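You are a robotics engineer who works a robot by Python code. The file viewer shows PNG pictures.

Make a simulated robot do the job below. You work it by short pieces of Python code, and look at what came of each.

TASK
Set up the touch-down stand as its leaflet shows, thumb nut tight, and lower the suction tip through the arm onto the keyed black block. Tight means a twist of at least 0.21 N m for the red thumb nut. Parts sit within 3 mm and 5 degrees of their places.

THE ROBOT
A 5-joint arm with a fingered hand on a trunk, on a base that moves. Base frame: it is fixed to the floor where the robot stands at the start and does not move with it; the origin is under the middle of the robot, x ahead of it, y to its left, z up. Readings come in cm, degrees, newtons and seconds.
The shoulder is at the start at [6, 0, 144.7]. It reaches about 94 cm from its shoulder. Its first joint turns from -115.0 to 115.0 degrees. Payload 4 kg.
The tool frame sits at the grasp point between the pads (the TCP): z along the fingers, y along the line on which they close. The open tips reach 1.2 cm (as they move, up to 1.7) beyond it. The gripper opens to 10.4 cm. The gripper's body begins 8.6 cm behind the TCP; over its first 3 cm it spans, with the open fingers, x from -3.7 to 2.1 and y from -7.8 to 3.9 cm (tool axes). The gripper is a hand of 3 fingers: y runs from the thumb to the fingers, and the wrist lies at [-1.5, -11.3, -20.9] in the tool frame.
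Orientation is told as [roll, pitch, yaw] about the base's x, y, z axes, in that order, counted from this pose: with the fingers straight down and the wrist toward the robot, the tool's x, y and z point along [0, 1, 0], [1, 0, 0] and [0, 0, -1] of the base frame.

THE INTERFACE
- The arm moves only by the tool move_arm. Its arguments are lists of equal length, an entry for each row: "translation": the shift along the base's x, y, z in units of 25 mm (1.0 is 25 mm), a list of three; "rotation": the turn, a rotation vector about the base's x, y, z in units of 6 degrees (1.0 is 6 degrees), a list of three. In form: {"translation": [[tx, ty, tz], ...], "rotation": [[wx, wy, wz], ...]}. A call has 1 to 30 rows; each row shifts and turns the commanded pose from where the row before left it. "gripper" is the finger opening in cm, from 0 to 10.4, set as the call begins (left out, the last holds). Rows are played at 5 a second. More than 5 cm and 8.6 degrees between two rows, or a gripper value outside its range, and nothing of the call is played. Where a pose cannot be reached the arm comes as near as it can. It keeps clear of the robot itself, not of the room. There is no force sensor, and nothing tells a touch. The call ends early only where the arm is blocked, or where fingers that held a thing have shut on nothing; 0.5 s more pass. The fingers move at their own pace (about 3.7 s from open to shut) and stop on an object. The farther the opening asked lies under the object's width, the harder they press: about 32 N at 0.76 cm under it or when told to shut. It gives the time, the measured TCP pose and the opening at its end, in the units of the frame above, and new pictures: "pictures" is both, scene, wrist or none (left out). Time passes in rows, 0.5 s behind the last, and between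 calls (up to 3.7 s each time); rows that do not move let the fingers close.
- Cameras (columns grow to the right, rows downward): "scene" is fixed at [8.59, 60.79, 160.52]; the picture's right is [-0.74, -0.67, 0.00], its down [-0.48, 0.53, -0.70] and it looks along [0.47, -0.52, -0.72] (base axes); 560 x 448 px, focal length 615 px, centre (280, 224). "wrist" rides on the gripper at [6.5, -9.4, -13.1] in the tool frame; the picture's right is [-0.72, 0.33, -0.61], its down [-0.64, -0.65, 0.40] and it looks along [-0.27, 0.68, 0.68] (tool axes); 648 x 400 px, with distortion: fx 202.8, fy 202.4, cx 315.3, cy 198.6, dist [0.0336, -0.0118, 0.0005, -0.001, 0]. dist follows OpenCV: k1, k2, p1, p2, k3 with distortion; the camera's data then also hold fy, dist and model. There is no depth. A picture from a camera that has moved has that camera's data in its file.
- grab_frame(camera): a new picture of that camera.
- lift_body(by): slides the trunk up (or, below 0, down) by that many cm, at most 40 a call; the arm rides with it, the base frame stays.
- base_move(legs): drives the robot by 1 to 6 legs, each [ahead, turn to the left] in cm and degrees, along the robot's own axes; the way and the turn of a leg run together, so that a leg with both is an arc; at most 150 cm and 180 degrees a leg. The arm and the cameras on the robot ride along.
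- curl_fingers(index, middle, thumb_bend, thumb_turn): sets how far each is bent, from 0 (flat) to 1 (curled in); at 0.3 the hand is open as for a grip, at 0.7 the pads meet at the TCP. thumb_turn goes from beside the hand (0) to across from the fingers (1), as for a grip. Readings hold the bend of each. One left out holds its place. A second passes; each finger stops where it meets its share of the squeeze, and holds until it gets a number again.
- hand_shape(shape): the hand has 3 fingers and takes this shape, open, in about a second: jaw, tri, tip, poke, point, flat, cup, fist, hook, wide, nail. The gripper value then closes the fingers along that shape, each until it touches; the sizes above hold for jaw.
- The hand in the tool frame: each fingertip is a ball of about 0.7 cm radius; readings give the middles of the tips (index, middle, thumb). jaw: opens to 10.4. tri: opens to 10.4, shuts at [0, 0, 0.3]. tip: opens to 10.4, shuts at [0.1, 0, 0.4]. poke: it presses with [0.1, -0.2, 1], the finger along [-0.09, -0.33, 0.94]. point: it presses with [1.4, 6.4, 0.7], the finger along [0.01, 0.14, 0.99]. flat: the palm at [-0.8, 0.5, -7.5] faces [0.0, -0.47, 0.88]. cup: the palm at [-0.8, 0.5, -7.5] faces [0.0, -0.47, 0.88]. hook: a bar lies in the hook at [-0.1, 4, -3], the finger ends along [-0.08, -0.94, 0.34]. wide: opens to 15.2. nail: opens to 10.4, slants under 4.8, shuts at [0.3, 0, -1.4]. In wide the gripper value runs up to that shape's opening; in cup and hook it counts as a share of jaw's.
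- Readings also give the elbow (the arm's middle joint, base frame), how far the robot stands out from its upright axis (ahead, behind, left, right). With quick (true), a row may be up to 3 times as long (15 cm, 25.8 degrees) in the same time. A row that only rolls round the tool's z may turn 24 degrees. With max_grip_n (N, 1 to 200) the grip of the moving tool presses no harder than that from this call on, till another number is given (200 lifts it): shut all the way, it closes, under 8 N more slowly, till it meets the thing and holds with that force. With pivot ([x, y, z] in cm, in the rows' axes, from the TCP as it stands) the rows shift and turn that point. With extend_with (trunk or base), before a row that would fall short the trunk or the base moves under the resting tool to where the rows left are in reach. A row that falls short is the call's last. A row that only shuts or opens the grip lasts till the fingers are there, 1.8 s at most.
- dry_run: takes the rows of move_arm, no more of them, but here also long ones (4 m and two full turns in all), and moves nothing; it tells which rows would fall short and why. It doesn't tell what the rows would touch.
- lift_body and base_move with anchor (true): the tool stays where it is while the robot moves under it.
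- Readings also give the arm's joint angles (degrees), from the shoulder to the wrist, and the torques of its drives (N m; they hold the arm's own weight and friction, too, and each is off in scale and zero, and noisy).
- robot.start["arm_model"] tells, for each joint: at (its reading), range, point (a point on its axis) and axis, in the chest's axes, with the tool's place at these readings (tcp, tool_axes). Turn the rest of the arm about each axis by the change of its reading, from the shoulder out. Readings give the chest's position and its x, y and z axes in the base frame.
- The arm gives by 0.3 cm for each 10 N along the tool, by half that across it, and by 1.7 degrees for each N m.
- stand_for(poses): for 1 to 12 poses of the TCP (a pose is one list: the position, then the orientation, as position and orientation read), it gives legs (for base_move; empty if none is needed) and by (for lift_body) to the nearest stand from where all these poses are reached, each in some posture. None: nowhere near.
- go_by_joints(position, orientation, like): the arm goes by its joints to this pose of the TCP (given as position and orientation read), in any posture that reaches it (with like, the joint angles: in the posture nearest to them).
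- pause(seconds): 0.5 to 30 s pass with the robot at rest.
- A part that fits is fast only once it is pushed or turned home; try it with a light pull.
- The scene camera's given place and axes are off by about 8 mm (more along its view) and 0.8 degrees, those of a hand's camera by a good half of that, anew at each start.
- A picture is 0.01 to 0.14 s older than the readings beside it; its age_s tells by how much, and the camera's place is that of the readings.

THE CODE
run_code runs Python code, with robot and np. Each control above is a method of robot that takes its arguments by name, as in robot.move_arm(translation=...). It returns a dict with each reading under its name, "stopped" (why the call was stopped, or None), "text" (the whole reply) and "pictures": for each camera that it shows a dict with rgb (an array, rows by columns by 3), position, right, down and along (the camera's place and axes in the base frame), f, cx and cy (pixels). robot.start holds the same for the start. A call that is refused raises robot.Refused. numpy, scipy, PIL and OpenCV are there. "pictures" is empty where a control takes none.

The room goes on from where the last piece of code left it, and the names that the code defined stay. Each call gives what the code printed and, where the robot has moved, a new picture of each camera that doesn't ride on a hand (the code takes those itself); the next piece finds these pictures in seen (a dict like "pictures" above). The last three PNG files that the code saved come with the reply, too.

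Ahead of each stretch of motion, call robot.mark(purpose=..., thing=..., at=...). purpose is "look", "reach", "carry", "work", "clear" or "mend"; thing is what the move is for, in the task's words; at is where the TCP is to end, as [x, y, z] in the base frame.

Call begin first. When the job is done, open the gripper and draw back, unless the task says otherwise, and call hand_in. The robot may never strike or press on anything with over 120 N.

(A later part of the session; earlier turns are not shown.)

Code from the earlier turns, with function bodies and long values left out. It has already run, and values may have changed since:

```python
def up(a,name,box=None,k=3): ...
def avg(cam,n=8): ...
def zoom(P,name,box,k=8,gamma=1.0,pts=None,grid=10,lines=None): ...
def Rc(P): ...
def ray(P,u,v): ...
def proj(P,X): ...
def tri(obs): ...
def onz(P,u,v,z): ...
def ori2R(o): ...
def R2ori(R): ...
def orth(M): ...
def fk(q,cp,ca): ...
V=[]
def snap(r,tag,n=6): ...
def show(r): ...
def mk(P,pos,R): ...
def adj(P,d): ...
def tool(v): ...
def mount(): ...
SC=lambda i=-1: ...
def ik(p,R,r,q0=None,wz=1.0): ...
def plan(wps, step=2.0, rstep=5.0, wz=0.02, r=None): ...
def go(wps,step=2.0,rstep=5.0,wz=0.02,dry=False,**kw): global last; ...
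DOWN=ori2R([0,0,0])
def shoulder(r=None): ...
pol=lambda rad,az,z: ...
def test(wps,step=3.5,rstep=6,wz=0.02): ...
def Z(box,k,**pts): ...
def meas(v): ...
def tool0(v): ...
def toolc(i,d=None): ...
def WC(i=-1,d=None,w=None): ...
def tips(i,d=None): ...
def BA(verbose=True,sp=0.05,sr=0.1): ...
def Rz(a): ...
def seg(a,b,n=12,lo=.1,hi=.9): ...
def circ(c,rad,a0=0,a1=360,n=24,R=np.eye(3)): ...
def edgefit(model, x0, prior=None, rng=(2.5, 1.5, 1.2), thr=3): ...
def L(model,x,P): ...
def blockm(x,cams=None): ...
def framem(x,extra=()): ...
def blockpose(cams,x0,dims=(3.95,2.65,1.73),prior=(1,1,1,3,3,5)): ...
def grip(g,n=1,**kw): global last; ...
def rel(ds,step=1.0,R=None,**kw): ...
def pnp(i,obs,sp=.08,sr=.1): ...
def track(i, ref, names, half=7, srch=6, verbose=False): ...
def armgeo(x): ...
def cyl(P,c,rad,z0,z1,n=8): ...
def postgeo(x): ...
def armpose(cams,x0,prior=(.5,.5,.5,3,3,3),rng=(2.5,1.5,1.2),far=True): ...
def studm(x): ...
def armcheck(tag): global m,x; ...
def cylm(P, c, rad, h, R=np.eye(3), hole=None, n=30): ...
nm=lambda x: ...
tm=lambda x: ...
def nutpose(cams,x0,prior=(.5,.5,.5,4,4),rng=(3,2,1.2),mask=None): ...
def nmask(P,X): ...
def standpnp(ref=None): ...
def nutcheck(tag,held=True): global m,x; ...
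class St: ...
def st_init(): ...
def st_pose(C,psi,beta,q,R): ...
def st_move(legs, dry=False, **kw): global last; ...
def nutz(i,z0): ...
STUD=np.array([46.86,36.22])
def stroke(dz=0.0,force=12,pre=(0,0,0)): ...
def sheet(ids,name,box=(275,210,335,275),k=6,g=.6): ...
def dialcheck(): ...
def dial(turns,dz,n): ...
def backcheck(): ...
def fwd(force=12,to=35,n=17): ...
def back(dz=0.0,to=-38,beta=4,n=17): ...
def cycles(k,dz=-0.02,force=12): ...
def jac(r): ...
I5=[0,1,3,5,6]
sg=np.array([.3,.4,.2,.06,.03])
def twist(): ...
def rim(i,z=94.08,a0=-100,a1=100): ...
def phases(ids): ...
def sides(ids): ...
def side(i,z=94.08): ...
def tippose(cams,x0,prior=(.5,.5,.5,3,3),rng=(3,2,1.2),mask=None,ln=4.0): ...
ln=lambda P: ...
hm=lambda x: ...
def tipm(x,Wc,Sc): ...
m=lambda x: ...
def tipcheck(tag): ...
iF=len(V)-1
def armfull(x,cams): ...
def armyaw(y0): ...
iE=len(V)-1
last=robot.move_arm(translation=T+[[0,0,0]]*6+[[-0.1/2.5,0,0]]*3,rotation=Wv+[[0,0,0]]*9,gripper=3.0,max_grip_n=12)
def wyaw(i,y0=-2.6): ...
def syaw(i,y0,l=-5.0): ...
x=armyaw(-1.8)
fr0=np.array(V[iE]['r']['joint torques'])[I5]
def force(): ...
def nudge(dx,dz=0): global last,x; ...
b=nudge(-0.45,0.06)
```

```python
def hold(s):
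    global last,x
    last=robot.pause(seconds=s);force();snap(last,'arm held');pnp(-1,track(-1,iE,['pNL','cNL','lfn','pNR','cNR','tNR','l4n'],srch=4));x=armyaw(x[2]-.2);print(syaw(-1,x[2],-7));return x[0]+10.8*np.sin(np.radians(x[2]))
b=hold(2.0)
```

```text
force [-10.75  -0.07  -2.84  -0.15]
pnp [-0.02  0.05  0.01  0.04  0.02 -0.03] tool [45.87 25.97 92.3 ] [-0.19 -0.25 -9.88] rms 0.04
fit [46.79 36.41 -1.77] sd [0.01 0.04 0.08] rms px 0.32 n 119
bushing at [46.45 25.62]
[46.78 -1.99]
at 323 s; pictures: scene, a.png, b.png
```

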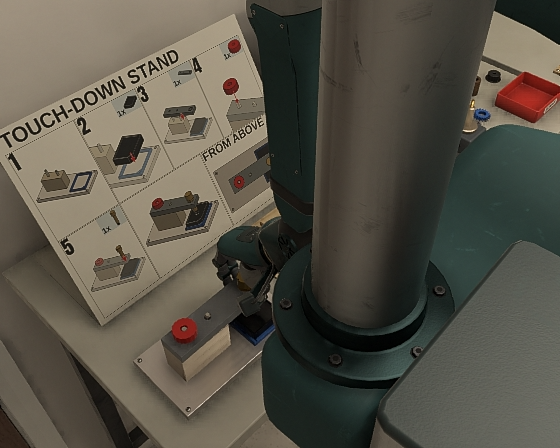

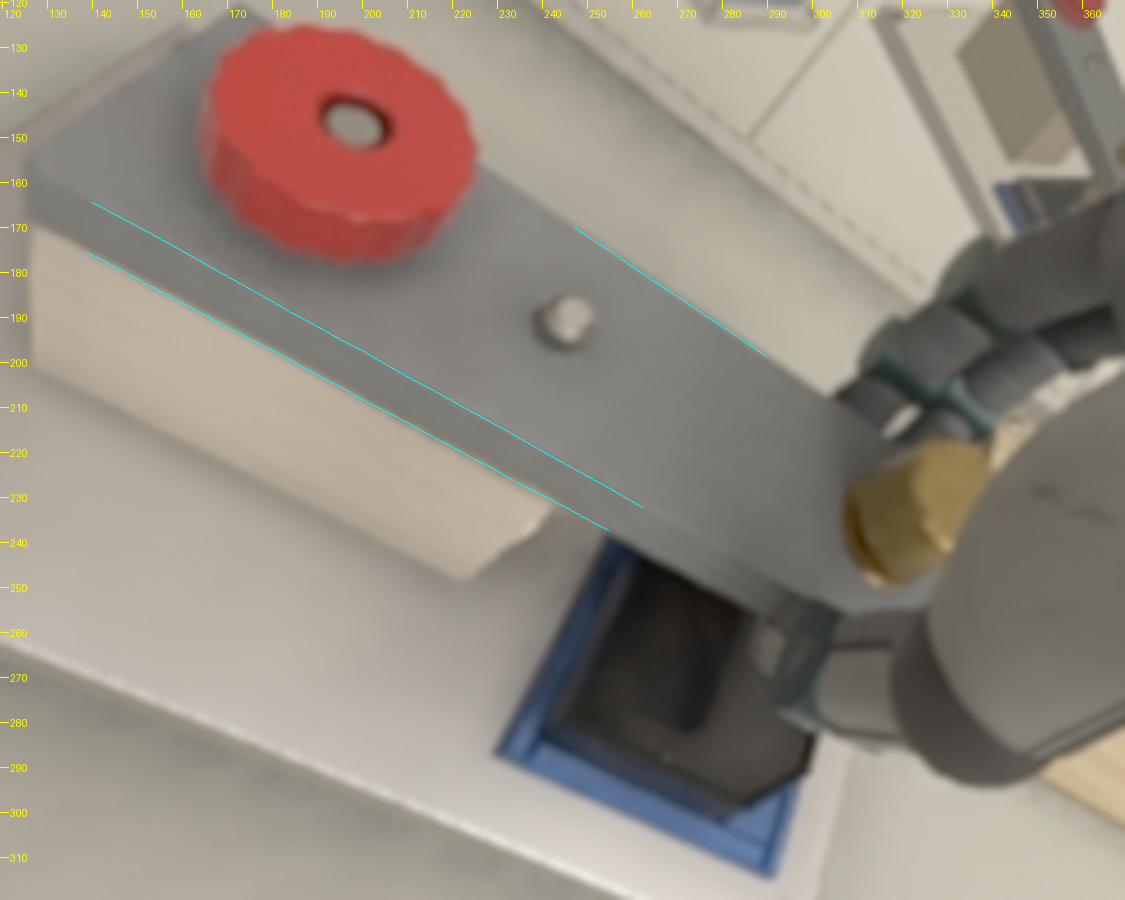

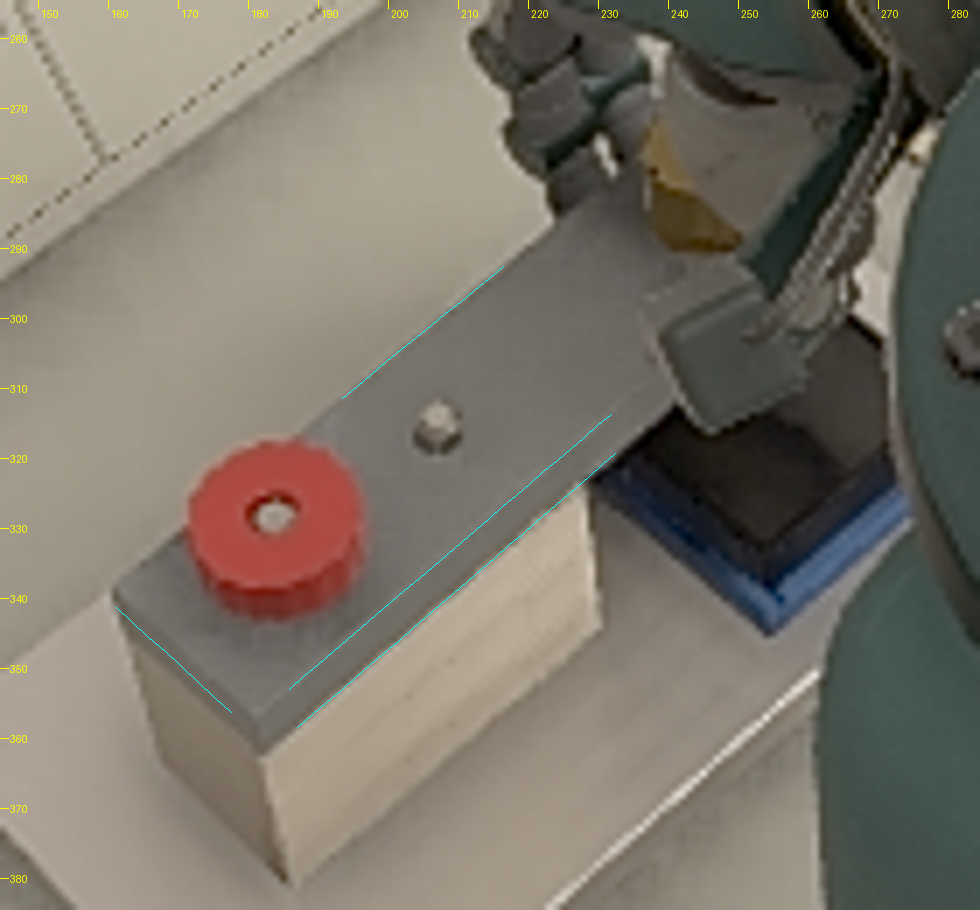

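```python
robot.mark(purpose='clear',thing='arm',at=[38,15,100])
last=robot.move_arm(translation=[[0.3/2.5,0,0]]*4+[[0,0,0]],rotation=[[0,0,0]]*5,gripper=7.0);show(last)
go([([46.45,25.8,96.8],DOWN,1.1),([44.3,22.8,98.8],DOWN,2),([38,15,100],DOWN,2.5)])
snap(last,'final 2',10);pnp(-1,track(-1,iF,['pFR','pNR','tNL','tFL','lnut','lbl','lfn'],srch=4));Wc,Sc=WC(),SC()
AF=edgefit(lambda x:armfull(x,[Sc,Wc]),[*STUD,92.45,-2.0],rng=(2,1.2,1),thr=2);print(syaw(-1,-2,-11.5))
TF=edgefit(lambda x:cylm(Wc,x,1.08,1.5)[:1]+cylm(Sc,x,1.08,1.5)[:1],[46.5,25.4,94.7])
NF=edgefit(lambda x:cylm(Sc,x,1.54,1.15,hole=.43),[*STUD,94.08],[.02,.02,.5])
zoom(Wc,'a.png',(0,0,648,400),2,0.7,grid=50);zoom(Sc,'b.png',(125,255,305,425),6,0.6)
```

```text
{'stopped': None, 'time': 324.3, 'position': [46.22, 25.93, 92.39], 'orientation': [0.0, 0.2, -9.9], 'grip_width': 7.18, 'fingertips': [[0.79, 4.24, 0.39], [-0.96, 4.3, 0.4], [-0.06, -4.43, 0.31]], 'joint angles': [-80.6, 76.4, 0.0, 107.3, 0.0, -40.5, 0.0], 'joint torques': [-0.18, -17.53, 0.9, -0.73, 0.18, -0.81, 0.0], 'robot x, y, heading': [0.05, 38.45, -90.5], 'chest position': [0.28, 38.49, 144.75]}
{'stopped': None, 'time': 327.5, 'position': [38.12, 14.92, 100.07], 'orientation': [0.0, -0.1, -27.0], 'grip_width': 7.17, 'fingertips': [[0.79, 4.24, 0.39], [-0.92, 4.19, 0.41], [-0.06, -4.43, 0.31]], 'joint angles': [-63.6, 63.4, 0.0, 125.3, 0.0, -45.7, 0.0], 'joint torques': [0.55, -16.68, 0.73, -0.45, 0.07, -0.64, -0.05], 'robot x, y, heading': [0.05, 38.45, -90.5], 'chest position': [0.32, 38.52, 144.75]}
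pnp [ 0.01  0.06 -0.15  0.01  0.05 -0.01] tool [38.13 15.01 99.89] [ -0.05  -0.01 -26.99] rms 0.07
fit [46.81 36.17 92.48 -1.75] sd [0.02 0.01 0.03 0.09] rms px 0.26 n 142
[46.79 -1.71]
fit [46.56 25.4  94.68] sd [0.03 0.01 0.04] rms px 0.43 n 58
fit [46.86 36.21 94.14] sd [0.02 0.01 0.03] rms px 0.33 n 56
at 328 s; pictures: scene, a.png, b.png
```

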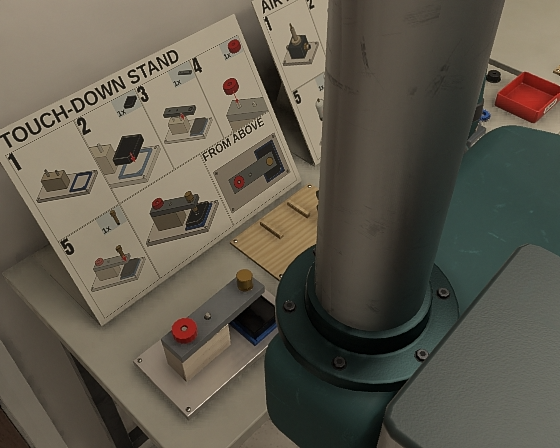

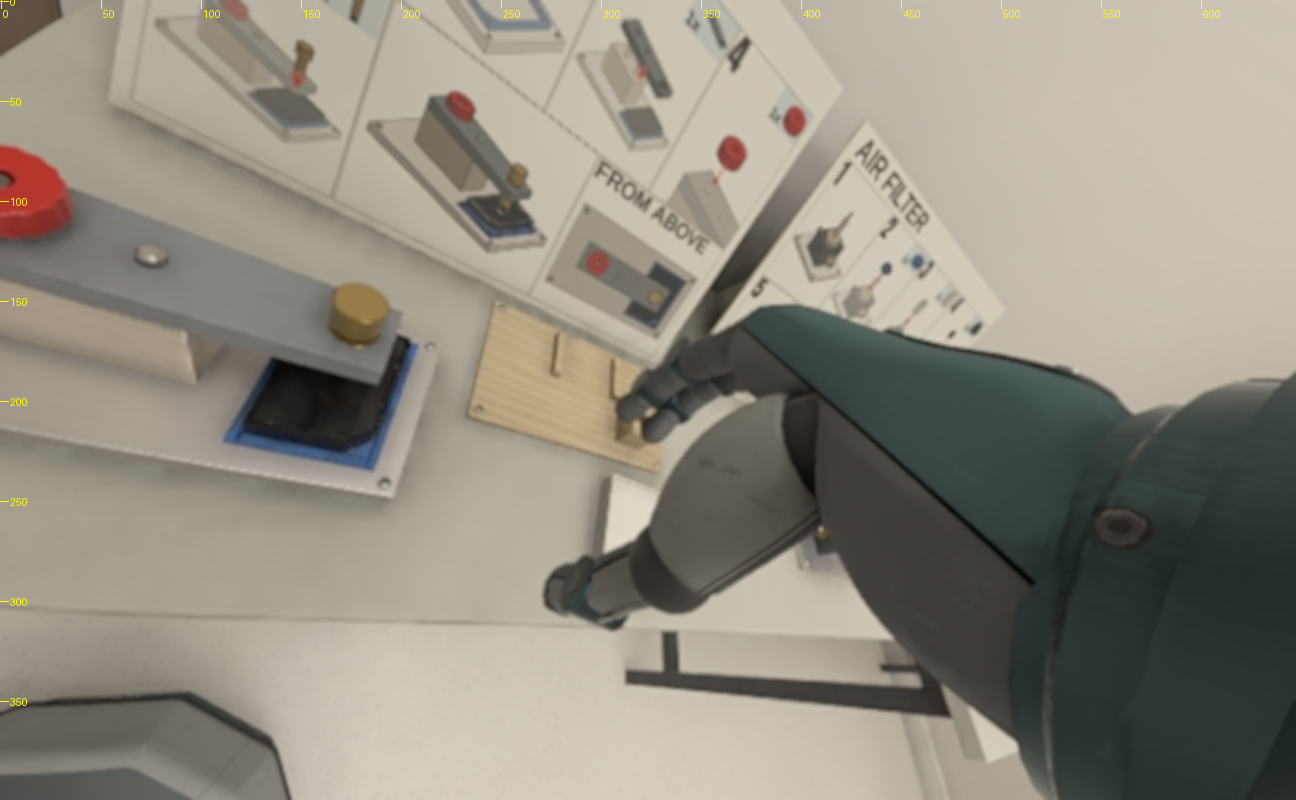

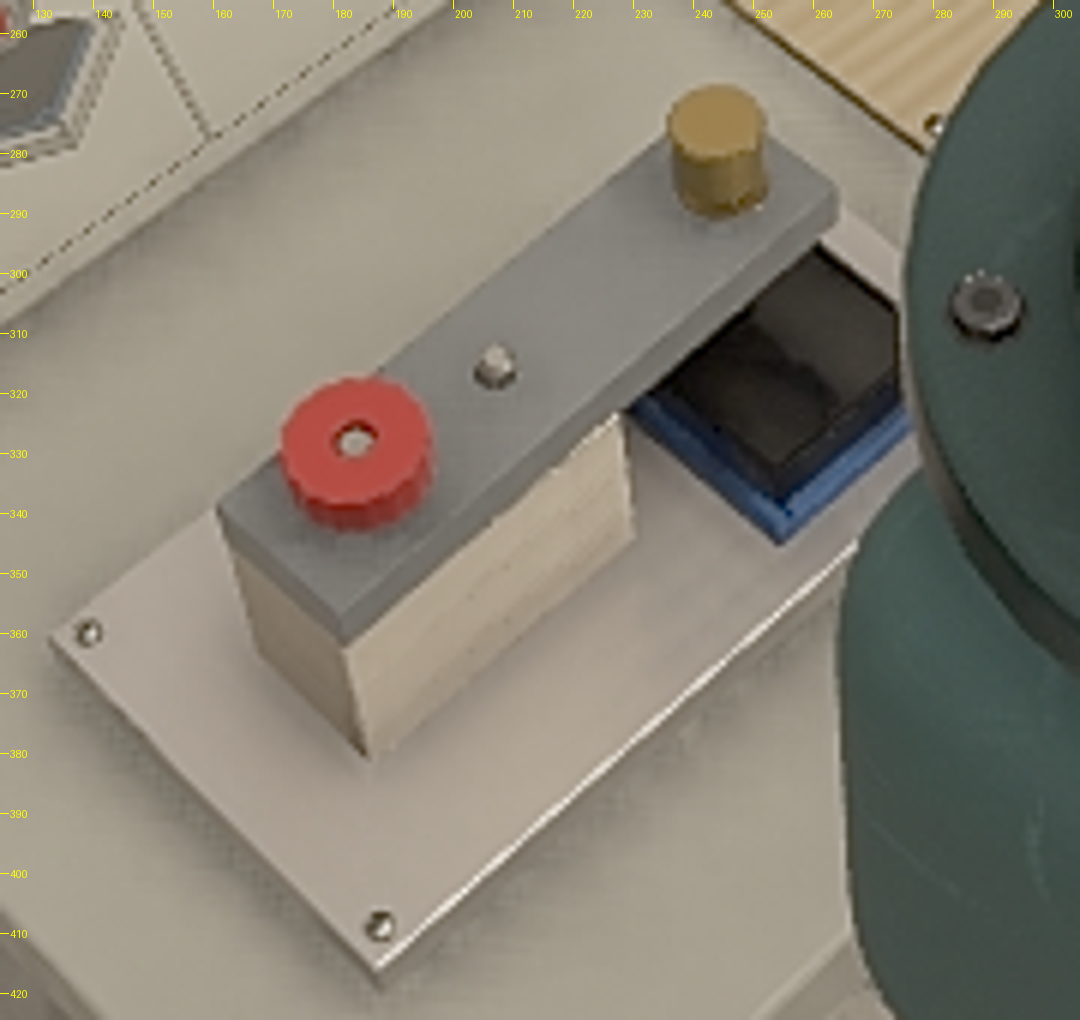

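Request:
hand_in()

```text
Handed in.
```

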